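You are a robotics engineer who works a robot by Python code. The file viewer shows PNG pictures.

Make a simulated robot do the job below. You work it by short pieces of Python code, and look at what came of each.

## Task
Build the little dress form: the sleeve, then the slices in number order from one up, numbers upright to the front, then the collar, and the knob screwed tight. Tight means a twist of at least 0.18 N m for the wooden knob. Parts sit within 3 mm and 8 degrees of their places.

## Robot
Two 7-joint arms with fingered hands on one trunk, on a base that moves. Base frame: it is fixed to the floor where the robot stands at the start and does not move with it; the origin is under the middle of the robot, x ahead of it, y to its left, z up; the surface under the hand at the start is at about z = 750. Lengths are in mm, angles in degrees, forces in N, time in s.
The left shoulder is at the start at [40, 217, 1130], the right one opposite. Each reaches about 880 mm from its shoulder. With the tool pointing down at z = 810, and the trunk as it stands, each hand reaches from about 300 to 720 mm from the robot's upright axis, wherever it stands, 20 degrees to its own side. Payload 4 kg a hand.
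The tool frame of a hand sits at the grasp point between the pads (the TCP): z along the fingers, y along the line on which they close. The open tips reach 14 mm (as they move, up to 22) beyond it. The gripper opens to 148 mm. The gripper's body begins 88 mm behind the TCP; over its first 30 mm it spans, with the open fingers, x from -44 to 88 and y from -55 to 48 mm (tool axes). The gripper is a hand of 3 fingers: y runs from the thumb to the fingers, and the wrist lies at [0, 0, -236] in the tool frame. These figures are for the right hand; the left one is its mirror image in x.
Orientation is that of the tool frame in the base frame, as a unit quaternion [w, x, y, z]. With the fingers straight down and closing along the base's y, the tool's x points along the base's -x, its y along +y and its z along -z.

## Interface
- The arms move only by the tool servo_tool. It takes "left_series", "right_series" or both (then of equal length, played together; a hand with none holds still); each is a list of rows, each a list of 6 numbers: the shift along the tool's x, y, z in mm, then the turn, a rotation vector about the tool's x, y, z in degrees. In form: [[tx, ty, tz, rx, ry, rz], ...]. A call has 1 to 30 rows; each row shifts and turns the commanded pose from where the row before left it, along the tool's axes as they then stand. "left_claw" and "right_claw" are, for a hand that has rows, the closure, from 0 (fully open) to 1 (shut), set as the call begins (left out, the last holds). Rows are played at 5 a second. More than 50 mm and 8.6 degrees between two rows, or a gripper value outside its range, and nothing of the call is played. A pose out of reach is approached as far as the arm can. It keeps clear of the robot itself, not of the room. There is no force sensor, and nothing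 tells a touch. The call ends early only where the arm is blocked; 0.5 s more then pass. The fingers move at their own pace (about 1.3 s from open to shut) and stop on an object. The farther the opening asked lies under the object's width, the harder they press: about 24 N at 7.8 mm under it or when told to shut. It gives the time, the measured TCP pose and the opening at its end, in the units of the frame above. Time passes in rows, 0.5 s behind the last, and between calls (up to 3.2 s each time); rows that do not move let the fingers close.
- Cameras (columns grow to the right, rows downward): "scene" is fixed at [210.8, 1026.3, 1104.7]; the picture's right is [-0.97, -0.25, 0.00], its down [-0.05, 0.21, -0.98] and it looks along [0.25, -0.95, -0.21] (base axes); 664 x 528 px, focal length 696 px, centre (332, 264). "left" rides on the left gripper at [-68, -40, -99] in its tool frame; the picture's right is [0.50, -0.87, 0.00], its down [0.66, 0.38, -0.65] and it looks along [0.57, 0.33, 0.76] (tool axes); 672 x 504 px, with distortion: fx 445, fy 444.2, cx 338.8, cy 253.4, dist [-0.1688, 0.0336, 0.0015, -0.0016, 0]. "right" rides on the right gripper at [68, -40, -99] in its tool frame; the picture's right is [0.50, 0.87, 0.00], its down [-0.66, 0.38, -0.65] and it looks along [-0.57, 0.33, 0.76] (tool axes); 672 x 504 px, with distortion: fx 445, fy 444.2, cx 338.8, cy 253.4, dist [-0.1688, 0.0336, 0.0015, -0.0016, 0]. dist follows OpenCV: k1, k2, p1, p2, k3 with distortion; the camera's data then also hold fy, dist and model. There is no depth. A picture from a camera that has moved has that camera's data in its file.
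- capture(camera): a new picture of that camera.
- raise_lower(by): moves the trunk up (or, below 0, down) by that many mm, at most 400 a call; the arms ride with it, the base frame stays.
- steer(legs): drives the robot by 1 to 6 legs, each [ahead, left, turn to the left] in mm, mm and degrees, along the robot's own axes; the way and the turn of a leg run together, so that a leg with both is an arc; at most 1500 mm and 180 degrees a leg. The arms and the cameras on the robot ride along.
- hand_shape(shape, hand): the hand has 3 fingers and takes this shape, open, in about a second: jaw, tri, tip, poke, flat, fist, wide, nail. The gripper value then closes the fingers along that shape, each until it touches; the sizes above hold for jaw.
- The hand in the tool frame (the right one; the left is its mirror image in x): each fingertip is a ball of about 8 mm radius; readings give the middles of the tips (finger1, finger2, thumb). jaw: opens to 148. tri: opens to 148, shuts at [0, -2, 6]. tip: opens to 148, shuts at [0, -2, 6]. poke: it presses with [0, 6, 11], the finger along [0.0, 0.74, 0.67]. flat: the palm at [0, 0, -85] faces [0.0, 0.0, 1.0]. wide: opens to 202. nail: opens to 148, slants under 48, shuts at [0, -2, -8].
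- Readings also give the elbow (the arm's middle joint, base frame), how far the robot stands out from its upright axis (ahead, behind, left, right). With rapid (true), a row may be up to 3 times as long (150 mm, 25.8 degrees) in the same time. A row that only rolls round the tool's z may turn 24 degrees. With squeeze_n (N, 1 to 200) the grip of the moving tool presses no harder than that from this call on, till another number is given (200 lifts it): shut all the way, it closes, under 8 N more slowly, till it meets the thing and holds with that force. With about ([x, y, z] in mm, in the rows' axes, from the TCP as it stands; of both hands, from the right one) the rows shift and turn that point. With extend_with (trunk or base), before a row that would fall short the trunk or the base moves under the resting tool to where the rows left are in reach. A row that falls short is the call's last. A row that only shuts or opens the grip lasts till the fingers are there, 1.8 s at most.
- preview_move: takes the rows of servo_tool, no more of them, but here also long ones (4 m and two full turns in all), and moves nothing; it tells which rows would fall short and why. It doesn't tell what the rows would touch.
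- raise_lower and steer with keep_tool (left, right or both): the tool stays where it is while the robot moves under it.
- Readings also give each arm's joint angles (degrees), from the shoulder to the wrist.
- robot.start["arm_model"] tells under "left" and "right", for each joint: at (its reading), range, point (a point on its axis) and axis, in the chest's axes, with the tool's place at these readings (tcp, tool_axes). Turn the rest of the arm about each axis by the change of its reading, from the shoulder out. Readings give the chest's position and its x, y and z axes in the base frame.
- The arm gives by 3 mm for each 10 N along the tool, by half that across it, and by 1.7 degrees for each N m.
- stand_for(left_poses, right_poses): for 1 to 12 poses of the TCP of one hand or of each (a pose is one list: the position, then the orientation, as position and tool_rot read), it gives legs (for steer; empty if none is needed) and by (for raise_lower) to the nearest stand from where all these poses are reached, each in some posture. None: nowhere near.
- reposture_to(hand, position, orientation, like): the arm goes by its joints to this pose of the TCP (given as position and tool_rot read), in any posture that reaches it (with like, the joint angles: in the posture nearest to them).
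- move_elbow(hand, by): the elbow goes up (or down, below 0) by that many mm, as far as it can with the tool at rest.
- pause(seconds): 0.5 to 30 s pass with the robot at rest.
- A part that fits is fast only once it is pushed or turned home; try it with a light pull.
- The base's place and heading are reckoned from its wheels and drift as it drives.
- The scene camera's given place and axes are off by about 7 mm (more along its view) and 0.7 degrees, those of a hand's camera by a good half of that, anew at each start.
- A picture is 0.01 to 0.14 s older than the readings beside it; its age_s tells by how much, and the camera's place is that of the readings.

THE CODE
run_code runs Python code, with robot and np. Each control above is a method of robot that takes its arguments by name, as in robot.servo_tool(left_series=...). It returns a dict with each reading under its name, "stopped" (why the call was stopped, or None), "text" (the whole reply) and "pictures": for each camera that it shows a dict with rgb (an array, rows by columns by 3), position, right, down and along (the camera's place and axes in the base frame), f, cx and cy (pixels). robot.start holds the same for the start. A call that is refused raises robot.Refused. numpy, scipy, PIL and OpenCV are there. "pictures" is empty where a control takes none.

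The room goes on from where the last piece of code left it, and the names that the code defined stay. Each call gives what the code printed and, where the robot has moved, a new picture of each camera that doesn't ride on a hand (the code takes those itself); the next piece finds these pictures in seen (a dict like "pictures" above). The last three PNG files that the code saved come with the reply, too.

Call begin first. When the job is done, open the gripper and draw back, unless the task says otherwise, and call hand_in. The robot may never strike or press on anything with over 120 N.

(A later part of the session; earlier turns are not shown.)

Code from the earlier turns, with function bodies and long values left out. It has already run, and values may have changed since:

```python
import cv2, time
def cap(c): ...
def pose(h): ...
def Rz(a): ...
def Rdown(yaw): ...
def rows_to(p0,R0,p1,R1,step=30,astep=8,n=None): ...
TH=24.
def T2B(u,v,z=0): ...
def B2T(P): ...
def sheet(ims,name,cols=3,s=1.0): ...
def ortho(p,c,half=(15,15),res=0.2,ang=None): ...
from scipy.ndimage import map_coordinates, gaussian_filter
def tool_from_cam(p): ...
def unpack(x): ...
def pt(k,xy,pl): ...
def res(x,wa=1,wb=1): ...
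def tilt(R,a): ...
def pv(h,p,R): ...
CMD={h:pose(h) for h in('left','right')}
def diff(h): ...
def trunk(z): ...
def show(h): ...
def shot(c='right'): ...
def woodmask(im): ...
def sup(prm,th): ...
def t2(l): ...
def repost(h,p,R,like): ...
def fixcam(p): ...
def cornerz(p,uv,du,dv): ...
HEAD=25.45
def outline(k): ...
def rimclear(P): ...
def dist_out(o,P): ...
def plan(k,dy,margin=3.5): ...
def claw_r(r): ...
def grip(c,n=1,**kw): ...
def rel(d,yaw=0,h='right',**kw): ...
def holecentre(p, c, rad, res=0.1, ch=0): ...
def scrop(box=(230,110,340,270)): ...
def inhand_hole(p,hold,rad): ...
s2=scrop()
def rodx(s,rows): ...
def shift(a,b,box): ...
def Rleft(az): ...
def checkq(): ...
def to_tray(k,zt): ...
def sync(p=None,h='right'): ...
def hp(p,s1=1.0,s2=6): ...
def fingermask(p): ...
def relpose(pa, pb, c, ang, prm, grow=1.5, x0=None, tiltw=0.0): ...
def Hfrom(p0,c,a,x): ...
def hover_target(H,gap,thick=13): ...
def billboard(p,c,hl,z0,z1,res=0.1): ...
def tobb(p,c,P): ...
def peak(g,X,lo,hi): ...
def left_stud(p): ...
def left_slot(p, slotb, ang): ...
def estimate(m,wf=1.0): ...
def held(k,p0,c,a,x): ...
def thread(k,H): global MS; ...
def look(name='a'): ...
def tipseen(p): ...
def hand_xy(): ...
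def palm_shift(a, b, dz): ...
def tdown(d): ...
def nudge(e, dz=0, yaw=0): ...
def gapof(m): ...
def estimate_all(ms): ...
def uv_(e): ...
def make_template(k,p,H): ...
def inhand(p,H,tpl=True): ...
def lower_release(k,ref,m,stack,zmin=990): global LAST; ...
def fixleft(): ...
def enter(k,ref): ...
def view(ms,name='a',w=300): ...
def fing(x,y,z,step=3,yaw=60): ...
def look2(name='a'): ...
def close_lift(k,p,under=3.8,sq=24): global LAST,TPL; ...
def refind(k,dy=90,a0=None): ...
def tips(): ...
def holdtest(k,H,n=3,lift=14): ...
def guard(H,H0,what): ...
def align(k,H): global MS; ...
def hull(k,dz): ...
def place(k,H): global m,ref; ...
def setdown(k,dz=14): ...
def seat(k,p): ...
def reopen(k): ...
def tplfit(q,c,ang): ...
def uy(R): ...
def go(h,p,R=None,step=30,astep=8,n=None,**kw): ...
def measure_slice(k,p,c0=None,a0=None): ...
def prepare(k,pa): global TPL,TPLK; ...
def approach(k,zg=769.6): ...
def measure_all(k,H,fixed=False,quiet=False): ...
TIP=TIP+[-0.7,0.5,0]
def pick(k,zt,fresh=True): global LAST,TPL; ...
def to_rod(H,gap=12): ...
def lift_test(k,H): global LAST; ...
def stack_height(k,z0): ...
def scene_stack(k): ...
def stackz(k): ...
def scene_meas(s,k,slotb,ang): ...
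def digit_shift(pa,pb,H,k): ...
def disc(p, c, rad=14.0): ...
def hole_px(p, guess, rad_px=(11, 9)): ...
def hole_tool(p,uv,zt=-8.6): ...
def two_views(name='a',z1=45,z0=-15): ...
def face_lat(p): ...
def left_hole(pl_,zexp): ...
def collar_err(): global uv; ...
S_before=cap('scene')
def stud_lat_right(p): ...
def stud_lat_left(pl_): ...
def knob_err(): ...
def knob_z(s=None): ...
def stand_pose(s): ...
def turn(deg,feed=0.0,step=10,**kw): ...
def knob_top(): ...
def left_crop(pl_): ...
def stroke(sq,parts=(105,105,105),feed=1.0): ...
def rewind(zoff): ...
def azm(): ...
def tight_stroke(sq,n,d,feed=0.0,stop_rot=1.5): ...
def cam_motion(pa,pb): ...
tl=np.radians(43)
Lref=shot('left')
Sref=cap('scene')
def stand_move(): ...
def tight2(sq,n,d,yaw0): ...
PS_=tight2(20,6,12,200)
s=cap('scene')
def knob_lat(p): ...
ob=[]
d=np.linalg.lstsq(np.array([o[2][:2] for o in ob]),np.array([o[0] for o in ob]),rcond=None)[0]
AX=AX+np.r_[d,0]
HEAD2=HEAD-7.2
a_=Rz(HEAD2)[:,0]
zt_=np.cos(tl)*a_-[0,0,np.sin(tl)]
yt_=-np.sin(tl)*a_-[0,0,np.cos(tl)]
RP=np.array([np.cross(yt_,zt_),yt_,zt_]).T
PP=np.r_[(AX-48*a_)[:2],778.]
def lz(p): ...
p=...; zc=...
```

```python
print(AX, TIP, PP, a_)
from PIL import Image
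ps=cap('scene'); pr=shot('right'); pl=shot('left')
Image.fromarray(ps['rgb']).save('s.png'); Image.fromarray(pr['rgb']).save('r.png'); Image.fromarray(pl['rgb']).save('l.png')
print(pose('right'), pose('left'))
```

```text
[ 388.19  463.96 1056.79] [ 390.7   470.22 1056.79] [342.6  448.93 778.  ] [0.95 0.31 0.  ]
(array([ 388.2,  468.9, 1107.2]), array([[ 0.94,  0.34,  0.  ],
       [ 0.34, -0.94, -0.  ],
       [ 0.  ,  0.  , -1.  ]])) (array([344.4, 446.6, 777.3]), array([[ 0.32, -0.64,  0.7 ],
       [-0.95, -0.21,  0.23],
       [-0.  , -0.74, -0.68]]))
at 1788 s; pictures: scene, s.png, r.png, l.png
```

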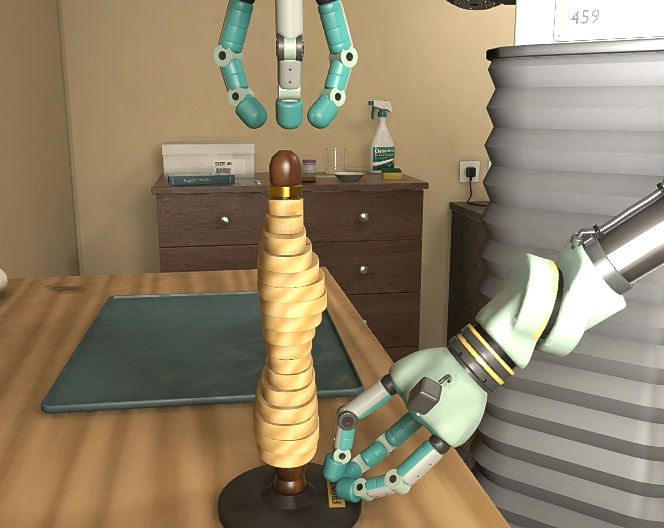

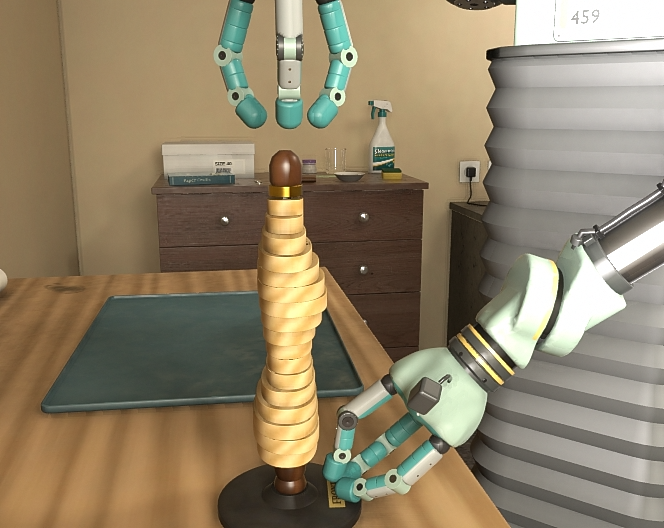

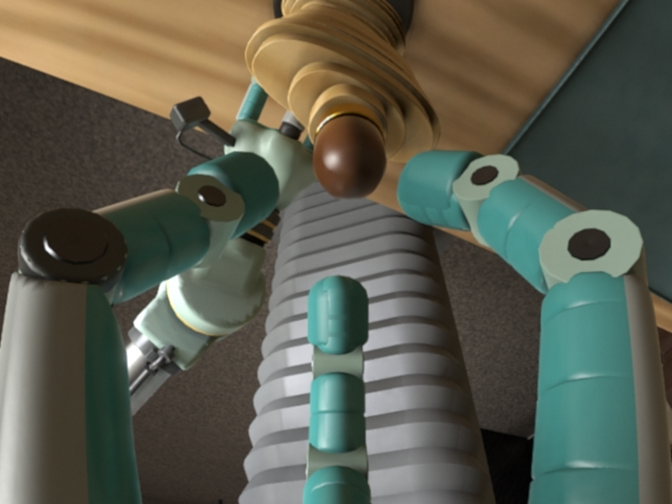

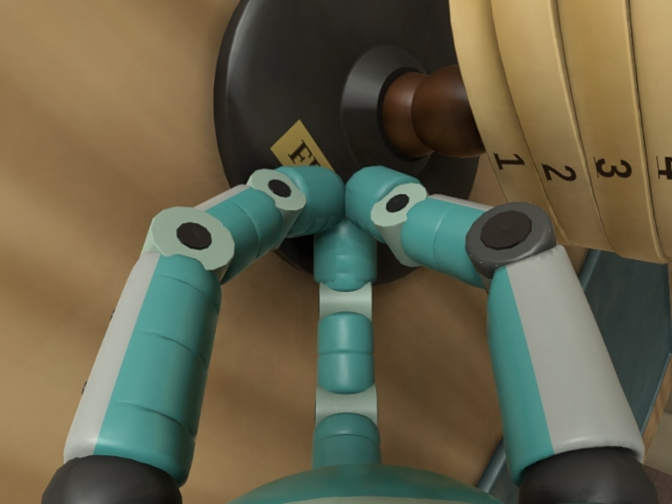

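```python
AX=np.array([388.8,468.8,1056.79])
res=[];ims=[]
for yw in (200,250,295):
    p=fixcam(shot());sync(p);go('right',np.r_[AX[:2],TIP[2]+50],Rdown(yw),step=10)
    p=fixcam(shot());l,w,n=knob_lat(p);res.append((l,w,n));print(yw,round(l,2),round(w,2),n,p['Pf'])
    im,L,Z,n,d=billboard(p,AX,26,-20,30);im=im.clip(0,255).astype(np.uint8).copy();im[:,260]=[255,0,0];ims.append(im)
Image.fromarray(np.hstack(ims)).save('b.png')
A=np.array([r[2][:2] for r in res]);b=np.array([r[0] for r in res]);dd=np.linalg.lstsq(A,b,rcond=None)[0];print(dd,A@dd-b)
```

```text
200 -4.16 25.83 [-0.76  0.65  0.  ] [ 388.57  468.73 1107.53]
250 -2.7 25.96 [-0.99 -0.16  0.  ] [ 388.84  468.93 1106.57]
295 -0.43 25.87 [-0.59 -0.8   0.  ] [ 389.91  469.83 1105.78]
[ 3.35 -2.19] [ 0.19 -0.27  0.2 ]
at 1794 s; pictures: scene, b.png
```

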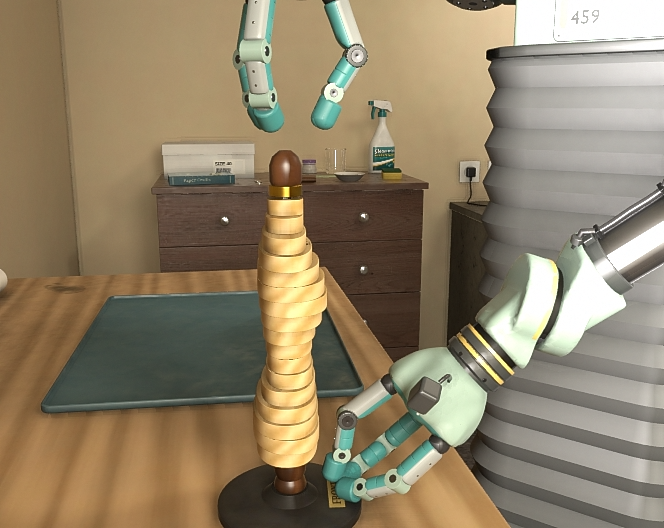

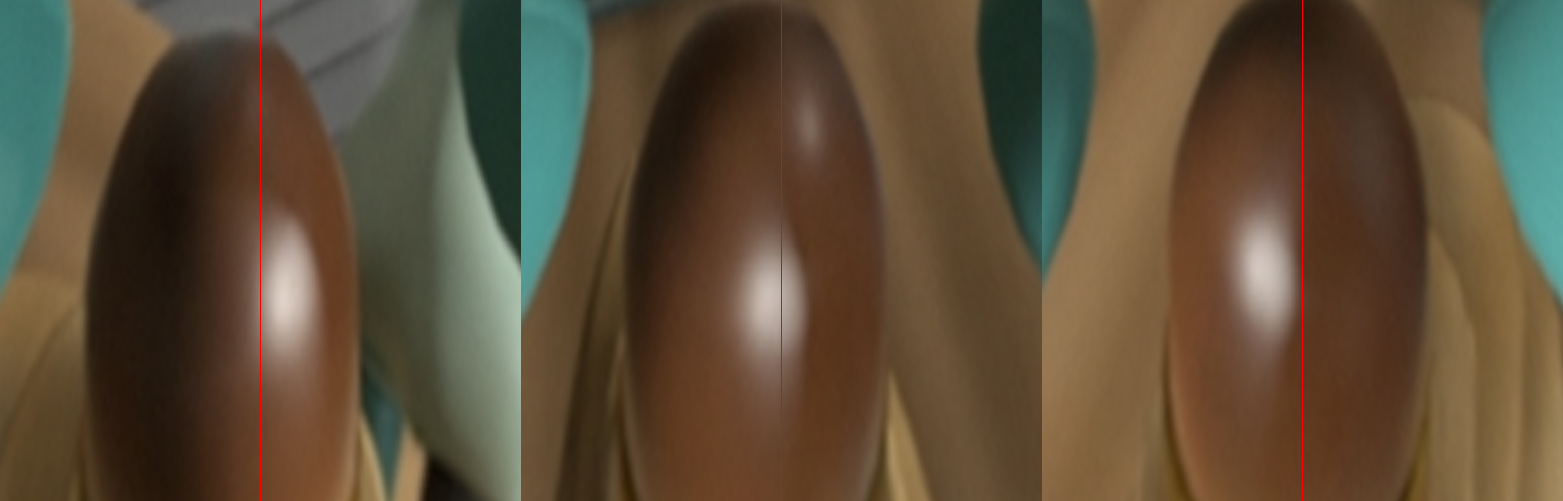

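```python
AX=np.r_[AX[:2]+dd,AX[2]];print(AX)
p=fixcam(shot());sync(p);go('right',np.r_[AX[:2],TIP[2]+50],Rdown(220),step=10)
Lref=shot('left');Sref=cap('scene')
PS=tight2(26,4,5,220)
zt,im,s=knob_top();print('knob top',zt)
Image.fromarray(np.hstack([PS[0]['rgb'],PS[-1]['rgb']])).save('r.png')
Image.fromarray(np.hstack([Lref['rgb'],shot('left')['rgb']])).save('l.png')
```

```text
[ 392.15  466.61 1056.79]
at [0.41 1.31 6.36] torso px [-0.  0.] left px [ 0.1 -0.8]
  gripped r [16.9 18.8 15.9] az [-2.5  3.2  0. ] z [5.3 5.2 5.9] torso px [-0.  -0.2] left px [1.6 1.1]
  turned 5 lag 0.18 r [17.7 18.7 15.9] az [-2.7 -1.2  0. ] z [5.3 4.8 5.9] torso px [-0.1 -0.2] left px [0.6 0.2]
  turned 10 lag 0.76 r [17.9 17.9 15.9] az [-7.7 -6.6  0. ] z [5.6 5.  5.9] torso px [-0.2 -0.2] left px [ 0.7 -0.1]
  turned 15 lag 0.80 r [17.9 19.2 15.8] az [-7.7 -3.8  0. ] z [5.6 4.4 4.3] torso px [-2.7 -0.4] left px [ 2.1 -1.4]
stand moves
spring [-0.09  0.05 -0.53  0.66 -1.12  1.67] readings -0.59 torso px [-2.8 -0.4] left px [ 3.3 -1.7]
knob top 14.998977524171327
at 1814 s; pictures: scene, r.png, l.png
```

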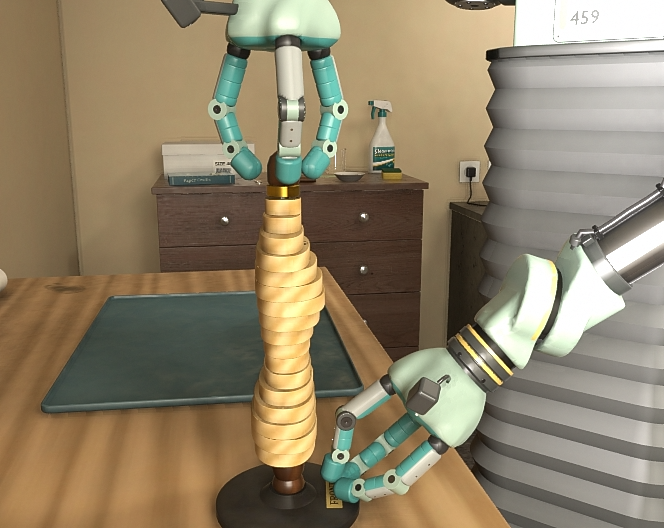

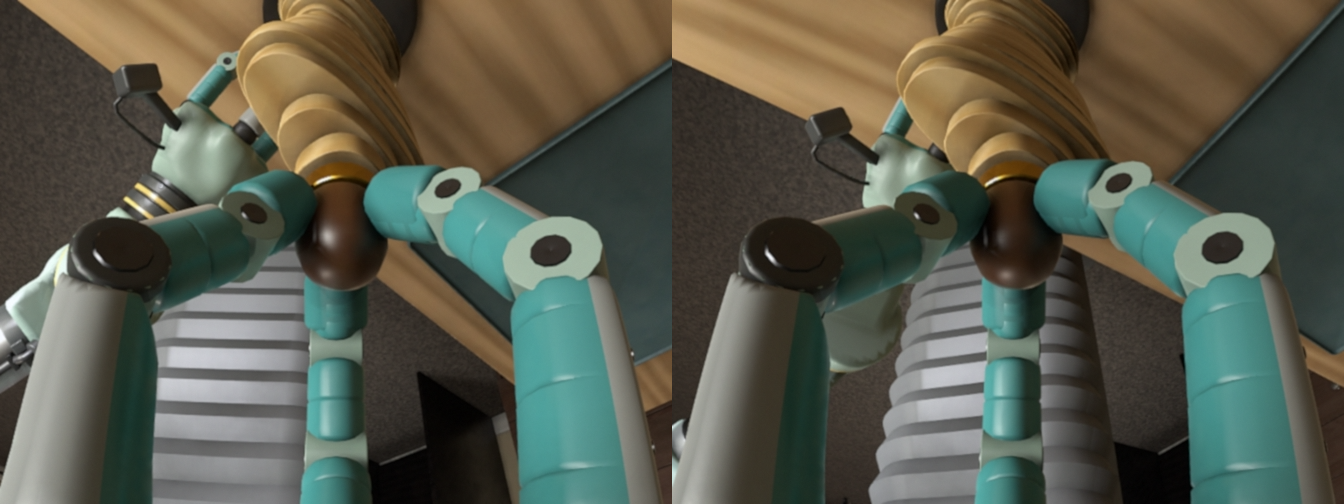

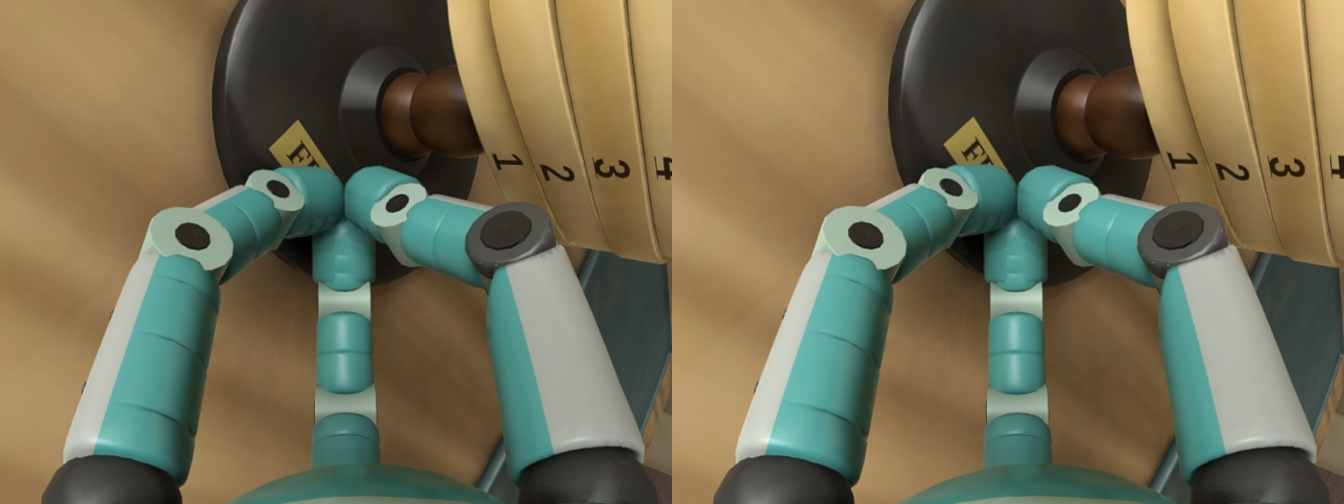

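```python
p=fixcam(shot());sync(p)
rel([0,0,50],step=10)
rel([0,0,50],step=20)
CMD['left']=pose('left'); rel([0,0,8],h='left',n=2)
go('left',CMD['left'][0]-45*a_+[0,0,25],RP,step=8)
print(pose('left'),pose('right'))
zt,im,s=knob_top();print('knob top',zt)
try: print(stand_pose(s))
except Exception as e: print('err',e)
Image.fromarray(shot('left')['rgb']).save('l.png')
```

```text
(array([303.6, 432.4, 807.2]), array([[ 0.31, -0.65,  0.69],
       [-0.95, -0.21,  0.23],
       [ 0.  , -0.73, -0.69]])) (array([ 393.7,  468.7, 1164. ]), array([[ 0.91,  0.42,  0.  ],
       [ 0.42, -0.91, -0.01],
       [ 0.  ,  0.01, -1.  ]]))
knob top 19.619143654536206
label du -0.1 dv 4.0 rot -9.0
at 1822 s; pictures: scene, l.png
```

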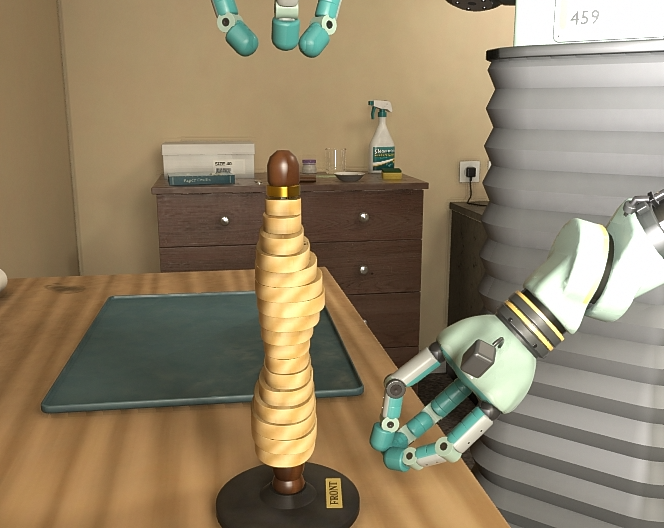

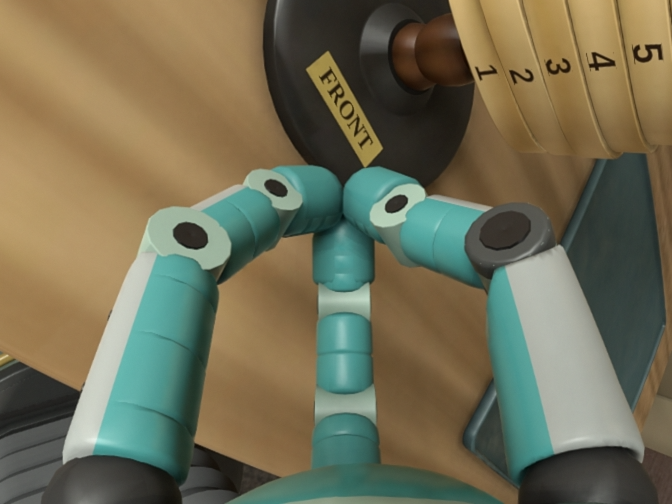

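```python
s0=robot.start['pictures']['scene'];s1=cap('scene')
def crop(s): return cv2.resize(s['rgb'][430:528,195:385],None,fx=6,fy=6,interpolation=cv2.INTER_CUBIC)
Image.fromarray(np.vstack([crop(s0),crop(s1)])).save('c.png')
print(TH, CMD)
```

```text
24.0 {'left': (array([301.66, 433.61, 810.7 ]), array([[ 0.31, -0.65,  0.69],
       [-0.95, -0.21,  0.23],
       [-0.  , -0.73, -0.68]])), 'right': (array([ 393.91,  466.92, 1164.84]), array([[ 0.91,  0.42,  0.  ],
       [ 0.42, -0.91, -0.  ],
       [ 0.  ,  0.01, -1.  ]]))}
at 1822 s; pictures: c.png
```

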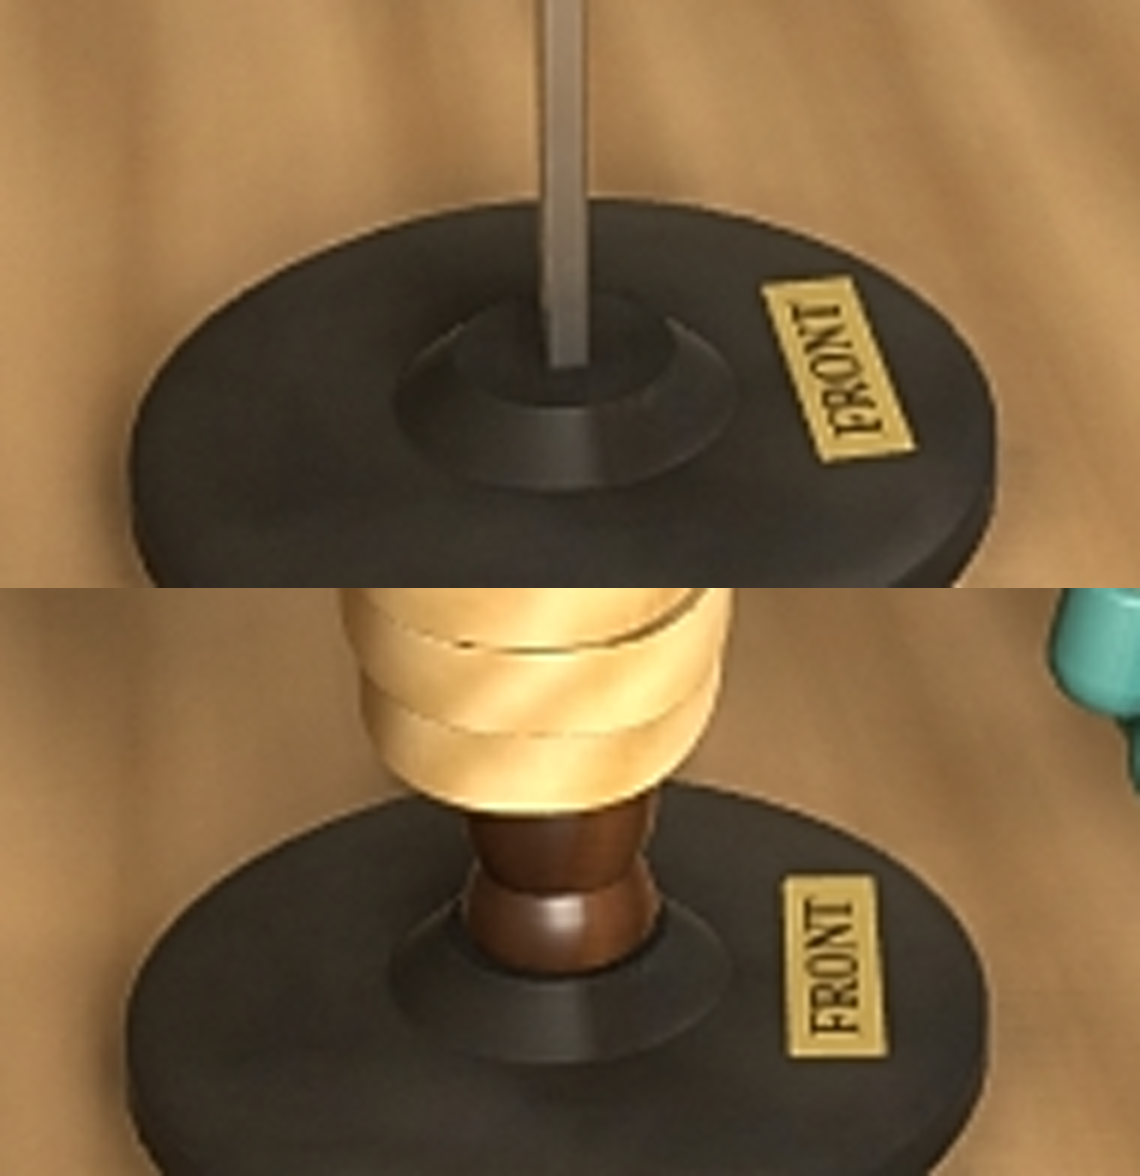

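```python
S0=dict(robot.start['pictures']['scene']);S0['cam']='scene'
U=Rz(TH)@np.array([1.,0,0]);V=Rz(TH)@np.array([0,1.,0])
def stand_uv(s,ref=None):
    ref=S0 if ref is None else ref
    c=np.r_[TIP[:2]+[-4,0],762.]
    def lab(p):
        im=ortho(p,c+T2B(-43,0),(30,50),0.25).astype(np.float32);return im
    A=lab(ref);B=lab(s)
    def mask(im):
        m=((im[...,0]>120)&(im[...,1]>0.78*im[...,0])&(im[...,2]<0.65*im[...,0])).astype(np.uint8)
        m=cv2.morphologyEx(m,cv2.MORPH_CLOSE,np.ones((15,15),np.uint8));n,L,st,ce=cv2.connectedComponentsWithStats(m)
        k=min([i for i in range(1,n) if st[i,4]>2000],key=lambda i:np.hypot(*(ce[i]-[200,120])));return ce[k]
    ca,cb=mask(A),mask(B)
    x0,y0=int(ca[0]),int(ca[1]);T=A[y0-40:y0+41,x0-92:x0+93,0].copy()
    best=None
    for a0 in (-10,-5,0,5):
        t=np.radians(-a0);R=np.array([[np.cos(t),-np.sin(t)],[np.sin(t),np.cos(t)]]);ct=np.array([92,40.])+(ca-[x0,y0])
        w=np.c_[R,cb-R@ct].astype(np.float32)
        try: cc,w=cv2.findTransformECC(T,B[...,0].copy(),w,cv2.MOTION_EUCLIDEAN,(3,100,1e-6),None,5)
        except Exception: continue
        if best is None or cc>best[0]: best=(cc,w)
    cc,w=best;d=w@np.r_[ct,1]-ca;du,dv=-d[1]*0.25,-d[0]*0.25;rot=-np.degrees(np.arctan2(w[1,0],w[0,0]));t=np.radians(rot)
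    return np.array([du-43*(1-np.cos(t)),dv+43*np.sin(t),rot,cc])
print('before screwing',stand_uv(S_before),'now',stand_uv(s1))
def foot_drag(du,dv,zc=775.0):
    st=stand_uv(cap('scene'));C=np.r_[TIP[:2],0]+st[0]*U+st[1]*V;P=C-48*a_
    CMD['left']=pose('left')
    go('left',np.r_[P[:2],790],RP,step=10);go('left',np.r_[P[:2],781],RP,step=3);go('left',np.r_[P[:2],zc],RP,step=1.5);print('pressed',pose('left')[0]-CMD['left'][0])
    rel(du*U+dv*V,h='left',step=1.2);print('dragged',pose('left')[0]-CMD['left'][0])
    robot.pause(seconds=0.5)
    q=pose('left')[0];go('left',np.r_[q[:2],790],RP,step=3);go('left',CMD['left'][0]-40*a_+[0,0,15],RP,step=10)
    s=cap('scene');print('stand',stand_uv(s));return s
s2=foot_drag(0,-11)
Image.fromarray(np.vstack([crop(s0),crop(s2)])).save('c.png')
```

```text
Traceback (most recent call last):
  File "code134", line 24, in <module>
    print('before screwing',stand_uv(S_before),'now',stand_uv(s1))
                                                     ~~~~~~~~^^^^
  File "code134", line 22, in stand_uv
    cc,w=best;d=w@np.r_[ct,1]-ca;du,dv=-d[1]*0.25,-d[0]*0.25;rot=-np.degrees(np.arctan2(w[1,0],w[0,0]));t=np.radians(rot)
    ^^^^
TypeError: cannot unpack non-iterable NoneType object
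at 1822 s; pictures: none, as the robot has not moved
```

```python
c=np.r_[TIP[:2]+[-4,0],762.]
A=ortho(S0,c,(80,80),0.25);B=ortho(s1,c,(80,80),0.25)
Image.fromarray(np.hstack([A,B])).save('c.png')
print(A[320+172,320+60],B[320+172,320+50],A[600,100],B[600,100])
```

```text
[68 60 48] [68 59 47] [179 134  83] [163 123  76]
at 1822 s; pictures: c.png
```

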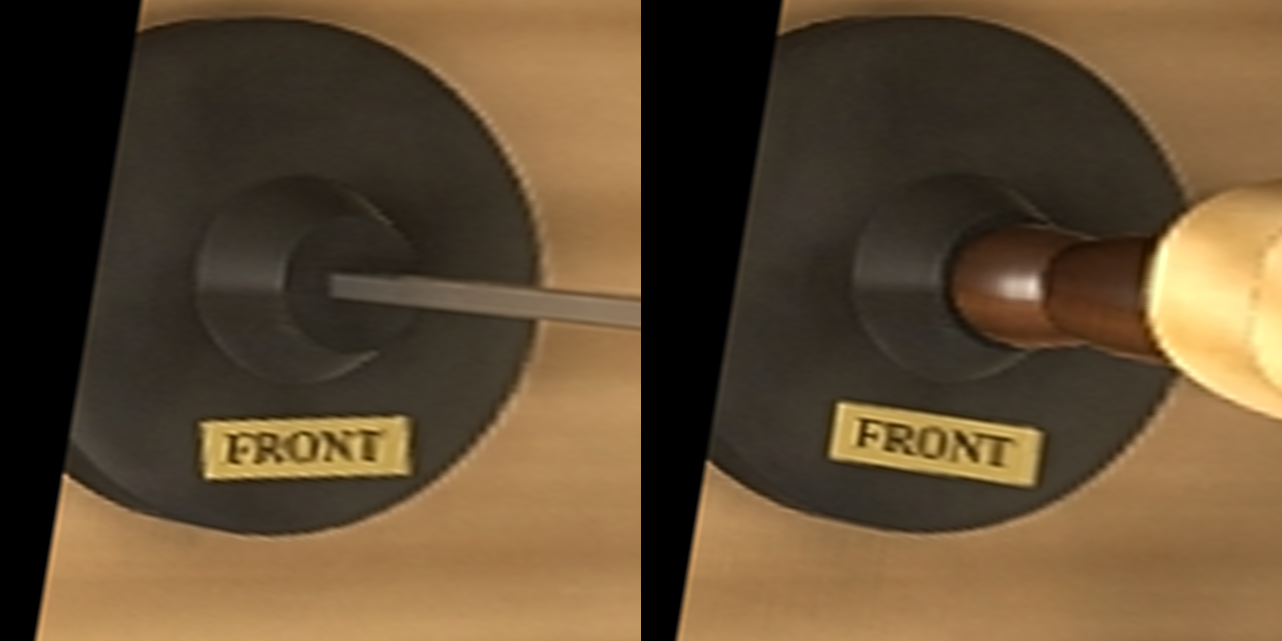

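```python
def stand_uv(s):
    c=np.r_[TIP[:2]+[-4,0],762.]
    A=ortho(S0,c,(80,80),0.25)[...,0].astype(np.float32);B=ortho(s,c,(80,80),0.25)[...,0].astype(np.float32)
    T=A[448-42:448+43,305-118:305+119].copy();ct=np.array([118,42.]);best=None
    for a0 in (-10,-5,0,5):
        for off in (-30,0,30):
            t=np.radians(-a0);R=np.array([[np.cos(t),-np.sin(t)],[np.sin(t),np.cos(t)]]);w=np.c_[R,np.array([305+off,448.])-R@ct].astype(np.float32)
            try: cc,w=cv2.findTransformECC(T,B,w,cv2.MOTION_EUCLIDEAN,(3,100,1e-6),None,5)
            except Exception: continue
            if best is None or cc>best[0]: best=(cc,w)
    cc,w=best;d=w@np.r_[ct,1]-[305,448];du,dv=-d[1]*0.25,-d[0]*0.25;rot=-np.degrees(np.arctan2(w[1,0],w[0,0]));t=np.radians(rot)
    return np.array([du-43*(1-np.cos(t)),dv+43*np.sin(t),rot,cc])
print('before screwing',stand_uv(S_before),'now',stand_uv(s1))
def foot_drag(du,dv,zc=775.0):
    st=stand_uv(cap('scene'));assert st[3]>0.85 and abs(st[:2]).max()<15
    C=np.r_[TIP[:2],0]+st[0]*U+st[1]*V;P=C-48*a_
    CMD['left']=pose('left')
    go('left',np.r_[P[:2],790],RP,step=10);go('left',np.r_[P[:2],781],RP,step=3);go('left',np.r_[P[:2],zc],RP,step=1.5);print('pressed',pose('left')[0]-CMD['left'][0])
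    rel(du*U+dv*V,h='left',step=1.2);print('dragged',pose('left')[0]-CMD['left'][0])
    q=pose('left')[0];go('left',np.r_[q[:2],790],RP,step=3);go('left',CMD['left'][0]-40*a_+[0,0,15],RP,step=10)
    s=cap('scene');print('stand',stand_uv(s));return s
s2=foot_drag(0,-11)
Image.fromarray(np.vstack([crop(s0),crop(s2)])).save('c.png')
```

```text
before screwing [0.28 0.64 0.05 0.98] now [ 0.44 -4.01 -9.25  0.98]
pressed [-2.05 -0.71  2.2 ]
dragged [-3.03  4.54  3.3 ]
stand [ 0.45 -4.01 -9.22  0.98]
at 1831 s; pictures: scene, c.png
```

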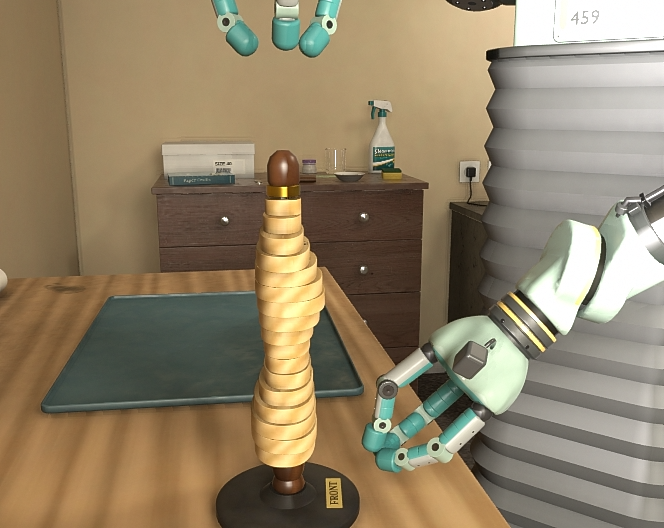

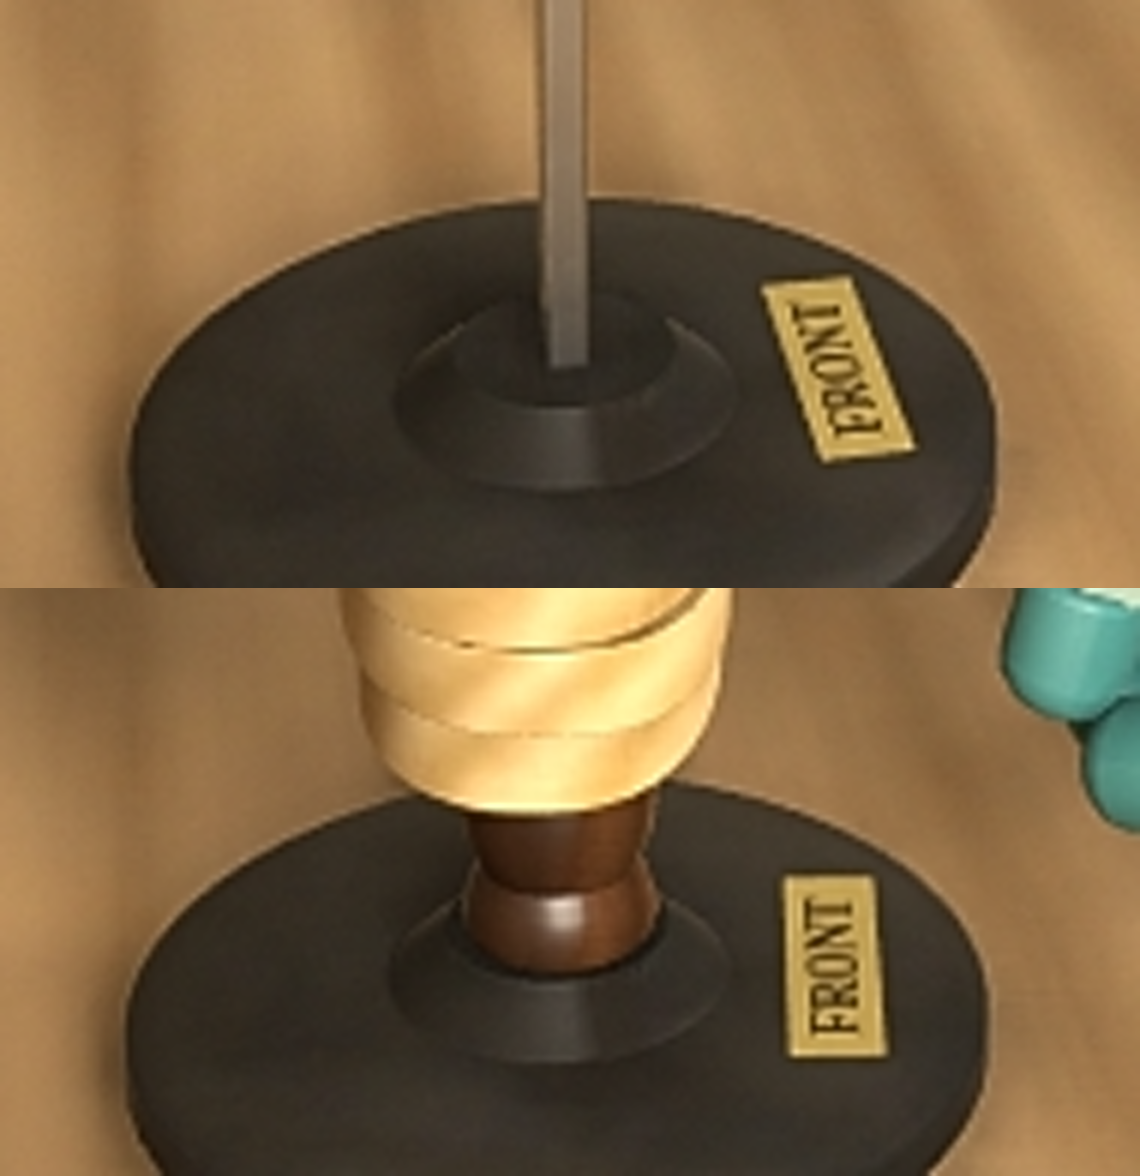

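```python
C=np.r_[TIP[:2],0]+0.44*U-4.0*V
def W(u,v,z): return C+u*U+v*V+np.array([0,0,z])
el=np.radians(42);zt_=V*np.cos(el)+np.array([0,0,-np.sin(el)]);RQ=np.c_[U,np.cross(zt_,U),zt_];print(RQ,np.linalg.det(RQ))
p=fixcam(shot());sync(p)
go('right',W(50,-170,1165),step=30)
grip(1.0,n=3,squeeze_n=24)
rows=rows_to(CMD['right'][0],CMD['right'][1],W(50,-140,840),RQ,25,5,None)
print(len(rows));r=robot.preview_move(right_series=rows);print(r['text'])
```

```text
[[ 0.91  0.27 -0.3 ]
 [ 0.41 -0.61  0.68]
 [ 0.   -0.74 -0.67]] 1.0000000000000007
14
every row is in reach
right fingertips at the last pose, as now bent (base frame): [[497.0, 362.0, 834.0], [488.0, 358.0, 834.0], [490.0, 366.0, 841.0]]
at 1836 s; pictures: scene
```

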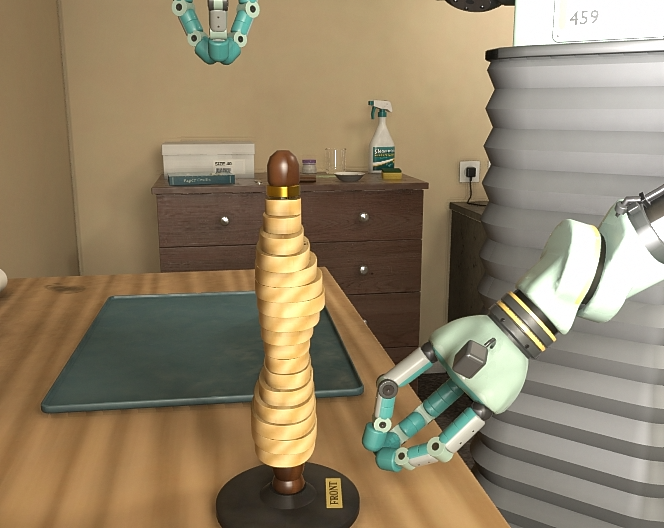

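```python
go('right',W(50,-150,840),RQ,step=20,astep=4)
go('right',W(48,-90,785),RQ,step=12)
print(pose('right'),CMD['right'][0])
p=fixcam(shot());print(p['Pf'])
Image.fromarray(p['rgb']).save('r.png')
o=ortho(p,np.r_[C[:2],760.],(110,130),0.3).copy()
cv2.circle(o,(o.shape[1]//2,o.shape[0]//2),int(65/0.3),(255,0,0),1);Image.fromarray(o).save('o.png')
```

```text
(array([472.2, 401.4, 784.4]), array([[ 0.91,  0.27, -0.3 ],
       [ 0.4 , -0.61,  0.68],
       [-0.  , -0.74, -0.67]])) [473.19 404.05 785.  ]
[472.06 401.25 785.33]
at 1843 s; pictures: scene, r.png, o.png
```

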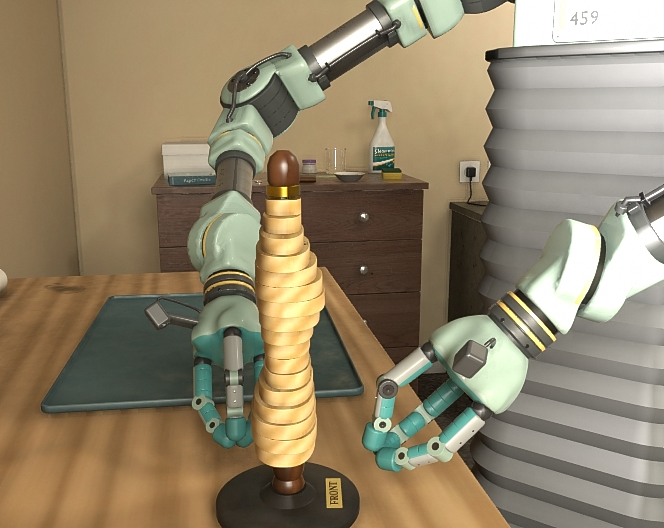

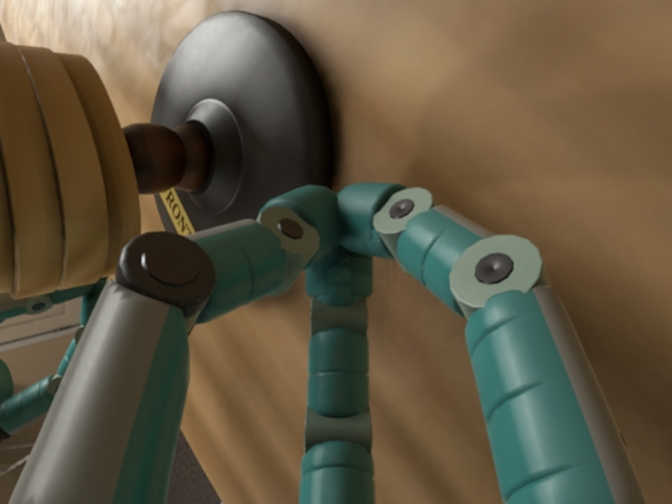

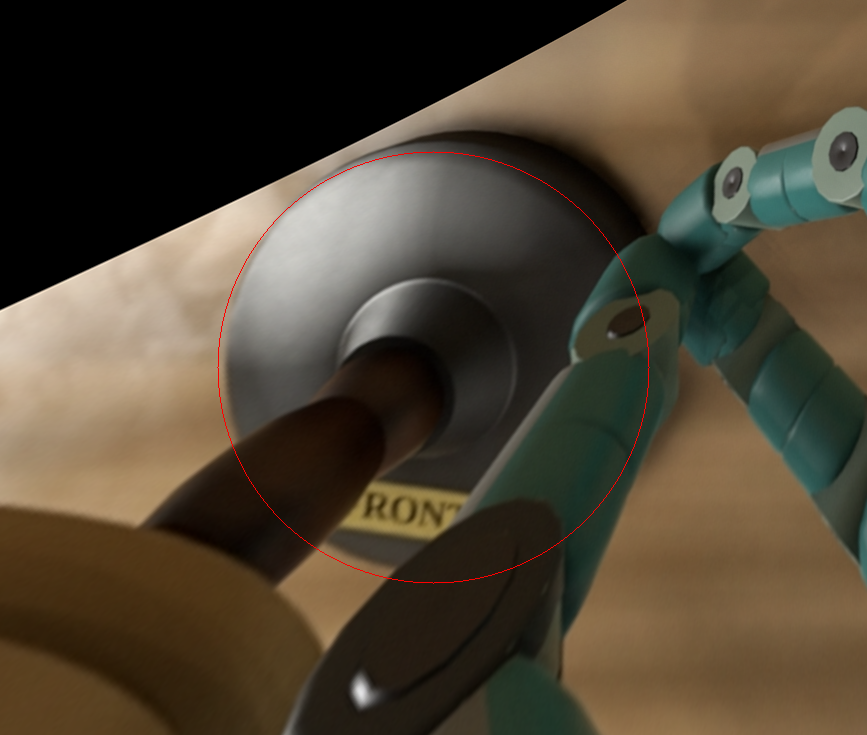

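```python
sync(p)
go('right',W(48,-76,775),RQ,step=5);p=fixcam(shot());sync(p)
go('right',W(47,-73,767.5),RQ,step=2.5);p=fixcam(shot());print('at',(p['Pf']-C)@Rz(TH))
st0=stand_uv(cap('scene'));print(st0)
nn=-0.55*U+0.835*V
for i in range(10):
    rel(1.5*nn,n=1);st=stand_uv(cap('scene'));q=pose('right')[0];print(i,(q-C)@Rz(TH),'lag',(CMD['right'][0]-q)@Rz(TH),st)
    if np.hypot(*(st-st0)[:2])>0.5 or np.linalg.norm(CMD['right'][0]-q)>4.5: break
Image.fromarray(shot()['rgb']).save('r.png')
```

```text
at [ 48.24 -75.09 766.32]
[ 0.45 -4.01 -9.22  0.98]
0 [ 47.16 -71.51 767.7 ] lag [-0.98 -0.24 -0.2 ] [ 0.45 -4.02 -9.23  0.98]
1 [ 46.03 -70.35 768.  ] lag [-0.68 -0.14 -0.5 ] [ 0.45 -4.01 -9.21  0.98]
2 [ 44.24 -68.24 767.  ] lag [ 0.29 -1.    0.5 ] [ 0.45 -4.01 -9.22  0.98]
3 [ 44.37 -67.2  767.  ] lag [-0.67 -0.79  0.5 ] [ 0.45 -4.02 -9.22  0.98]
4 [ 43.51 -67.91 766.2 ] lag [-0.63  1.18  1.3 ] [ 0.45 -4.02 -9.22  0.98]
5 [ 43.22 -67.57 766.4 ] lag [-1.17  2.08  1.1 ] [ 0.45 -4.01 -9.21  0.98]
6 [ 43.17 -67.44 766.3 ] lag [-1.95  3.2   1.2 ] [ 0.45 -4.01 -9.22  0.98]
7 [ 43.11 -67.08 767.5 ] lag [-2.71  4.1   0.  ] [ 0.45 -3.99 -9.21  0.98]
at 1853 s; pictures: scene, r.png
```

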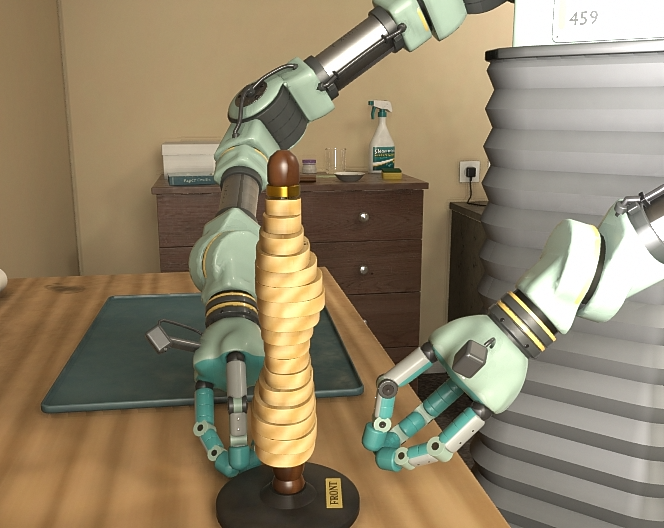

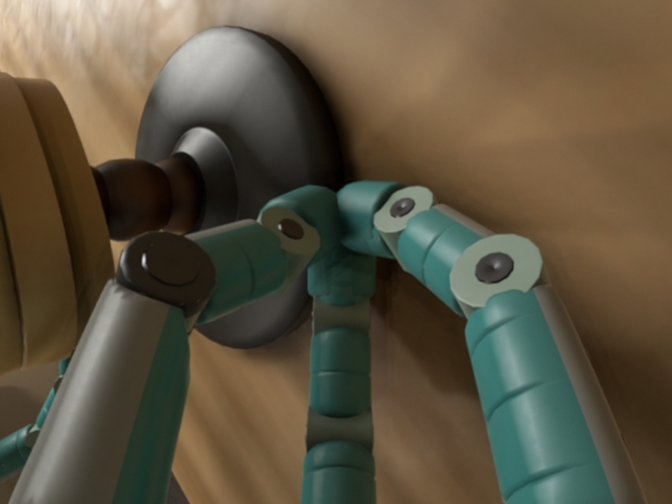

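```python
dirn=0.6*U+0.8*V
for i in range(10):
    try: rel(1.5*dirn,n=1)
    except RuntimeError: print('stopped');break
    st=stand_uv(cap('scene'));q=pose('right')[0];print(i,(q-C)@Rz(TH),'lag',(CMD['right'][0]-q)@Rz(TH),st)
    if st[2]>-3 or st[1]>1.5 or np.linalg.norm(CMD['right'][0]-q)>7: break
Image.fromarray(shot()['rgb']).save('r.png')
```

```text
0 [ 43.01 -66.82 767.5 ] lag [-1.71  5.04  0.  ] [ 0.44 -3.99 -9.23  0.98]
1 [ 43.05 -65.74 767.7 ] lag [-0.85  5.16 -0.2 ] [ 0.44 -3.99 -9.23  0.98]
2 [ 45.1  -64.57 767.5 ] lag [-2.    5.19  0.  ] [ 0.44 -3.97 -9.22  0.98]
3 [ 45.03 -63.99 767.5 ] lag [-1.03  5.81  0.  ] [ 0.44 -3.96 -9.22  0.98]
4 [ 46.73 -62.89 767.9 ] lag [-1.83  5.91 -0.4 ] [ 0.44 -3.94 -9.2   0.98]
5 [ 48.36 -59.46 766.5 ] lag [-2.56  3.68  1.  ] [ 0.38 -3.36 -8.78  0.99]
6 [ 48.67 -59.27 766.6 ] lag [-1.97  4.69  0.9 ] [ 0.35 -3.17 -8.62  0.99]
7 [ 49.6  -60.12 766.6 ] lag [-2.    6.74  0.9 ] [ 0.34 -3.12 -8.59  0.99]
at 1858 s; pictures: scene, r.png
```

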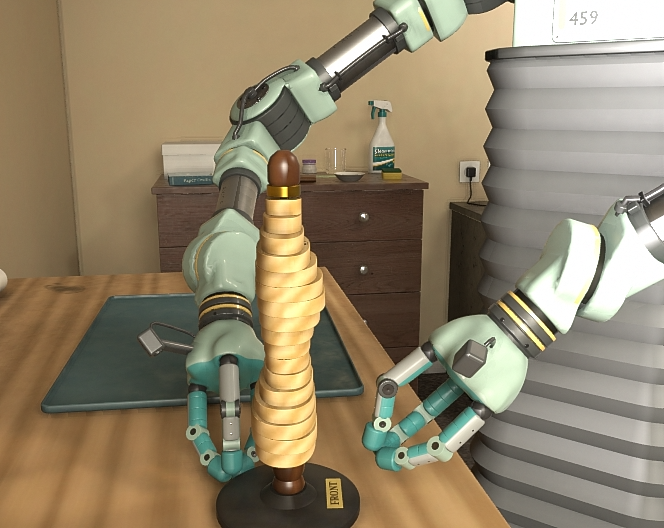

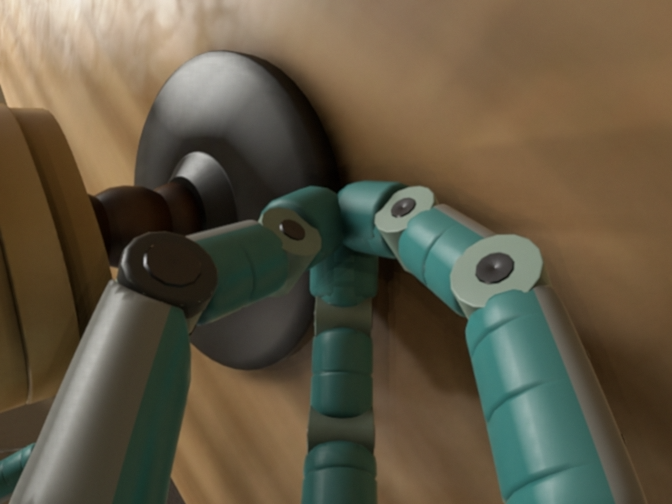

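```python
rel(-3*nn,n=2)
st=stand_uv(cap('scene'));print(st)
Cn=np.r_[TIP[:2],0]+st[0]*U+st[1]*V;P=Cn-46*a_
CMD['left']=pose('left')
go('left',np.r_[P[:2],790],RP,step=10);go('left',np.r_[P[:2],781],RP,step=3);go('left',np.r_[P[:2],774.8],RP,step=1.5);print('pressed',pose('left')[0]-CMD['left'][0])
L0=shot('left')
def boss_shift(pa,pb):
    q=dict(pa);q['rgb']=pb['rgb'];c=np.r_[Cn[:2],768.]
    A=ortho(pa,c,(24,26),0.2)[...,0].astype(np.float32);B=ortho(q,c,(24,26),0.2)[...,0].astype(np.float32)
    w=np.eye(2,3,dtype=np.float32);cc,w=cv2.findTransformECC(A,B,w,cv2.MOTION_TRANSLATION,(3,100,1e-6),None,5);return np.array([-w[1,2]*0.2,-w[0,2]*0.2,cc])
rel(3*nn,n=2)
dirn=0.45*U+0.89*V
for i in range(14):
    try: rel(1.2*dirn,n=1)
    except RuntimeError: print('stopped');break
    b=boss_shift(L0,shot('left'));q=pose('right')[0];print(i,(q-C)@Rz(TH),'lag',(CMD['right'][0]-q)@Rz(TH),b)
    if b[1]>4.0 or np.linalg.norm(CMD['right'][0]-q)>8.8: break
Image.fromarray(np.hstack([L0['rgb'],shot('left')['rgb']])).save('l.png')
Image.fromarray(shot()['rgb']).save('r.png')
```

```text
[ 0.34 -3.08 -8.56  0.99]
pressed [-0.08 -0.14  3.3 ]
0 [ 50.24 -58.43 766.1 ] lag [-2.1   6.12  1.4 ] [-0.2   0.14  0.99]
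1 [ 51.45 -56.45 767.5 ] lag [-2.77  5.21  0.  ] [-0.21  0.18  0.99]
2 [ 51.84 -56.08 767.5 ] lag [-2.62  5.9   0.  ] [-0.25  0.23  0.98]
3 [ 54.24 -50.69 766.7 ] lag [-4.48  1.58  0.8 ] [-0.13  0.22  0.93]
4 [ 52.71 -50.44 768.  ] lag [-2.41  2.4  -0.5 ] [-0.24  0.25  0.9 ]
5 [ 53.23 -47.06 767.  ] lag [-2.39  0.09  0.5 ] [-0.26  0.25  0.84]
6 [ 52.48 -47.5  767.4 ] lag [-1.1  1.6  0.1] [-0.38  0.3   0.78]
7 [ 54.14 -45.5  768.  ] lag [-2.22  0.66 -0.5 ] [-0.56  0.39  0.73]
8 [ 53.31 -44.91 765.8 ] lag [-0.85  1.14  1.7 ] [-0.58  0.41  0.7 ]
9 [ 54.61 -43.96 766.5 ] lag [-1.61  1.26  1.  ] [-0.75  0.49  0.64]
10 [ 53.5  -42.26 765.8 ] lag [0.04 0.63 1.7 ] [-0.85  0.54  0.59]
11 [ 54.43 -40.92 765.5 ] lag [-0.35  0.36  2.  ] [-0.9   0.55  0.55]
12 [ 53.91 -39.38 766.9 ] lag [ 0.71 -0.12  0.6 ] [-0.92  0.54  0.51]
13 [ 54.02 -38.88 766.9 ] lag [1.14 0.45 0.6 ] [-0.89  0.64  0.48]
at 1880 s; pictures: scene, l.png, r.png
```

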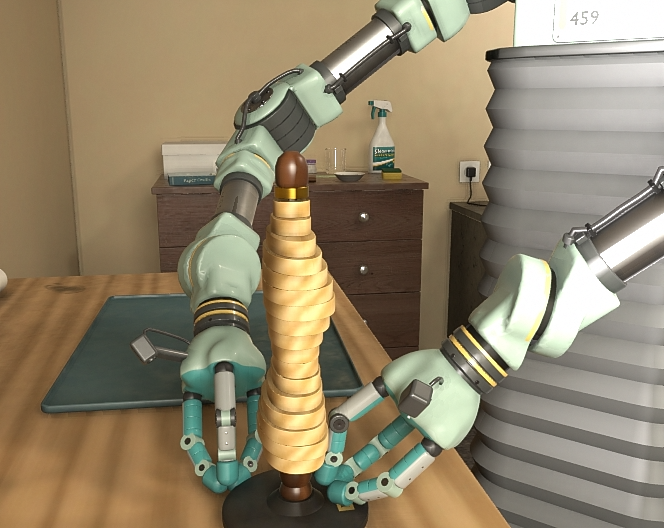

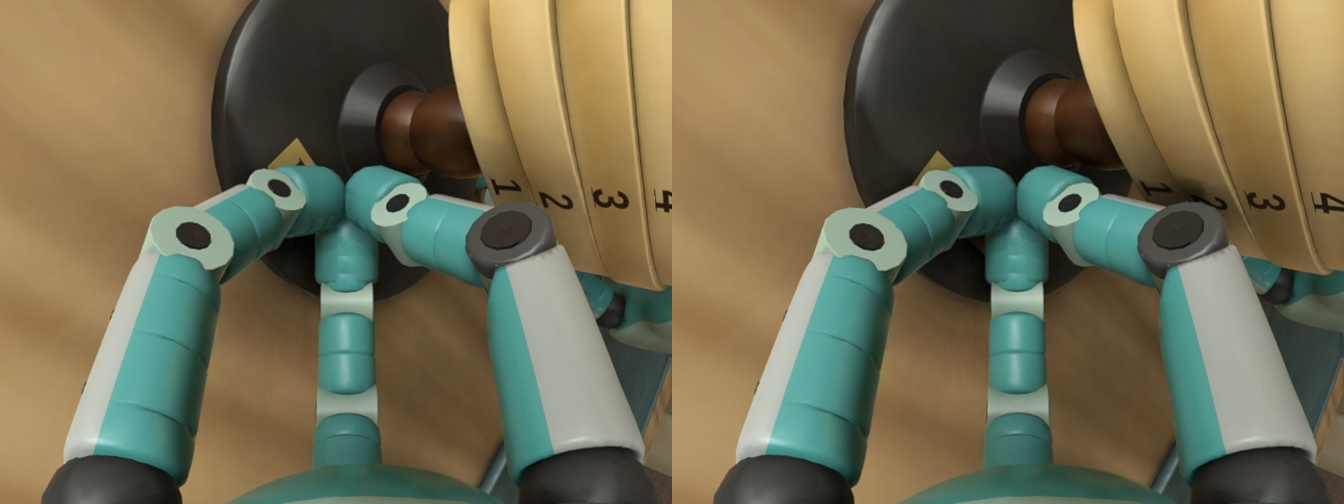

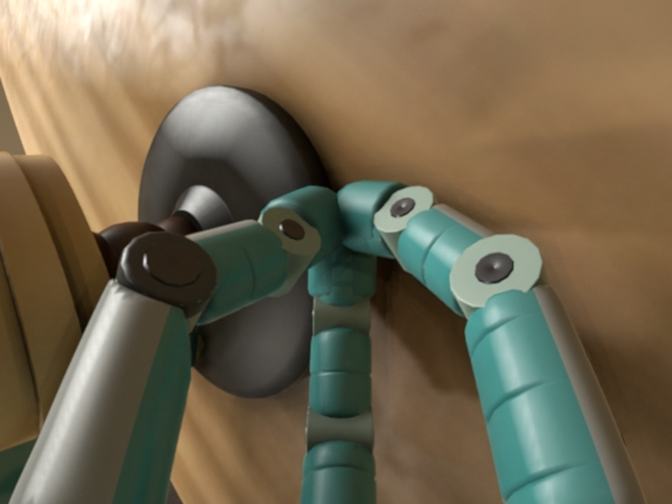

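```python
rel(-6*nn+np.array([0,0,2.]),n=3);rel(-20*nn+np.array([0,0,15.]),n=3)
CMD['left']=pose('left');rel(-2*a_+np.array([0,0,4.]),h='left',n=2);rel(-10*a_+np.array([0,0,6.]),h='left',n=3);rel(-35*a_+np.array([0,0,15.]),h='left',n=4)
s=cap('scene');print(stand_uv(s))
Image.fromarray(np.hstack([ortho(S0,c,(80,80),0.25),ortho(s,c,(80,80),0.25)])).save('c.png')
Image.fromarray(shot('left')['rgb']).save('l.png')
```

```text
[-5.23  8.26  0.27  0.99]
at 1885 s; pictures: scene, c.png, l.png
```

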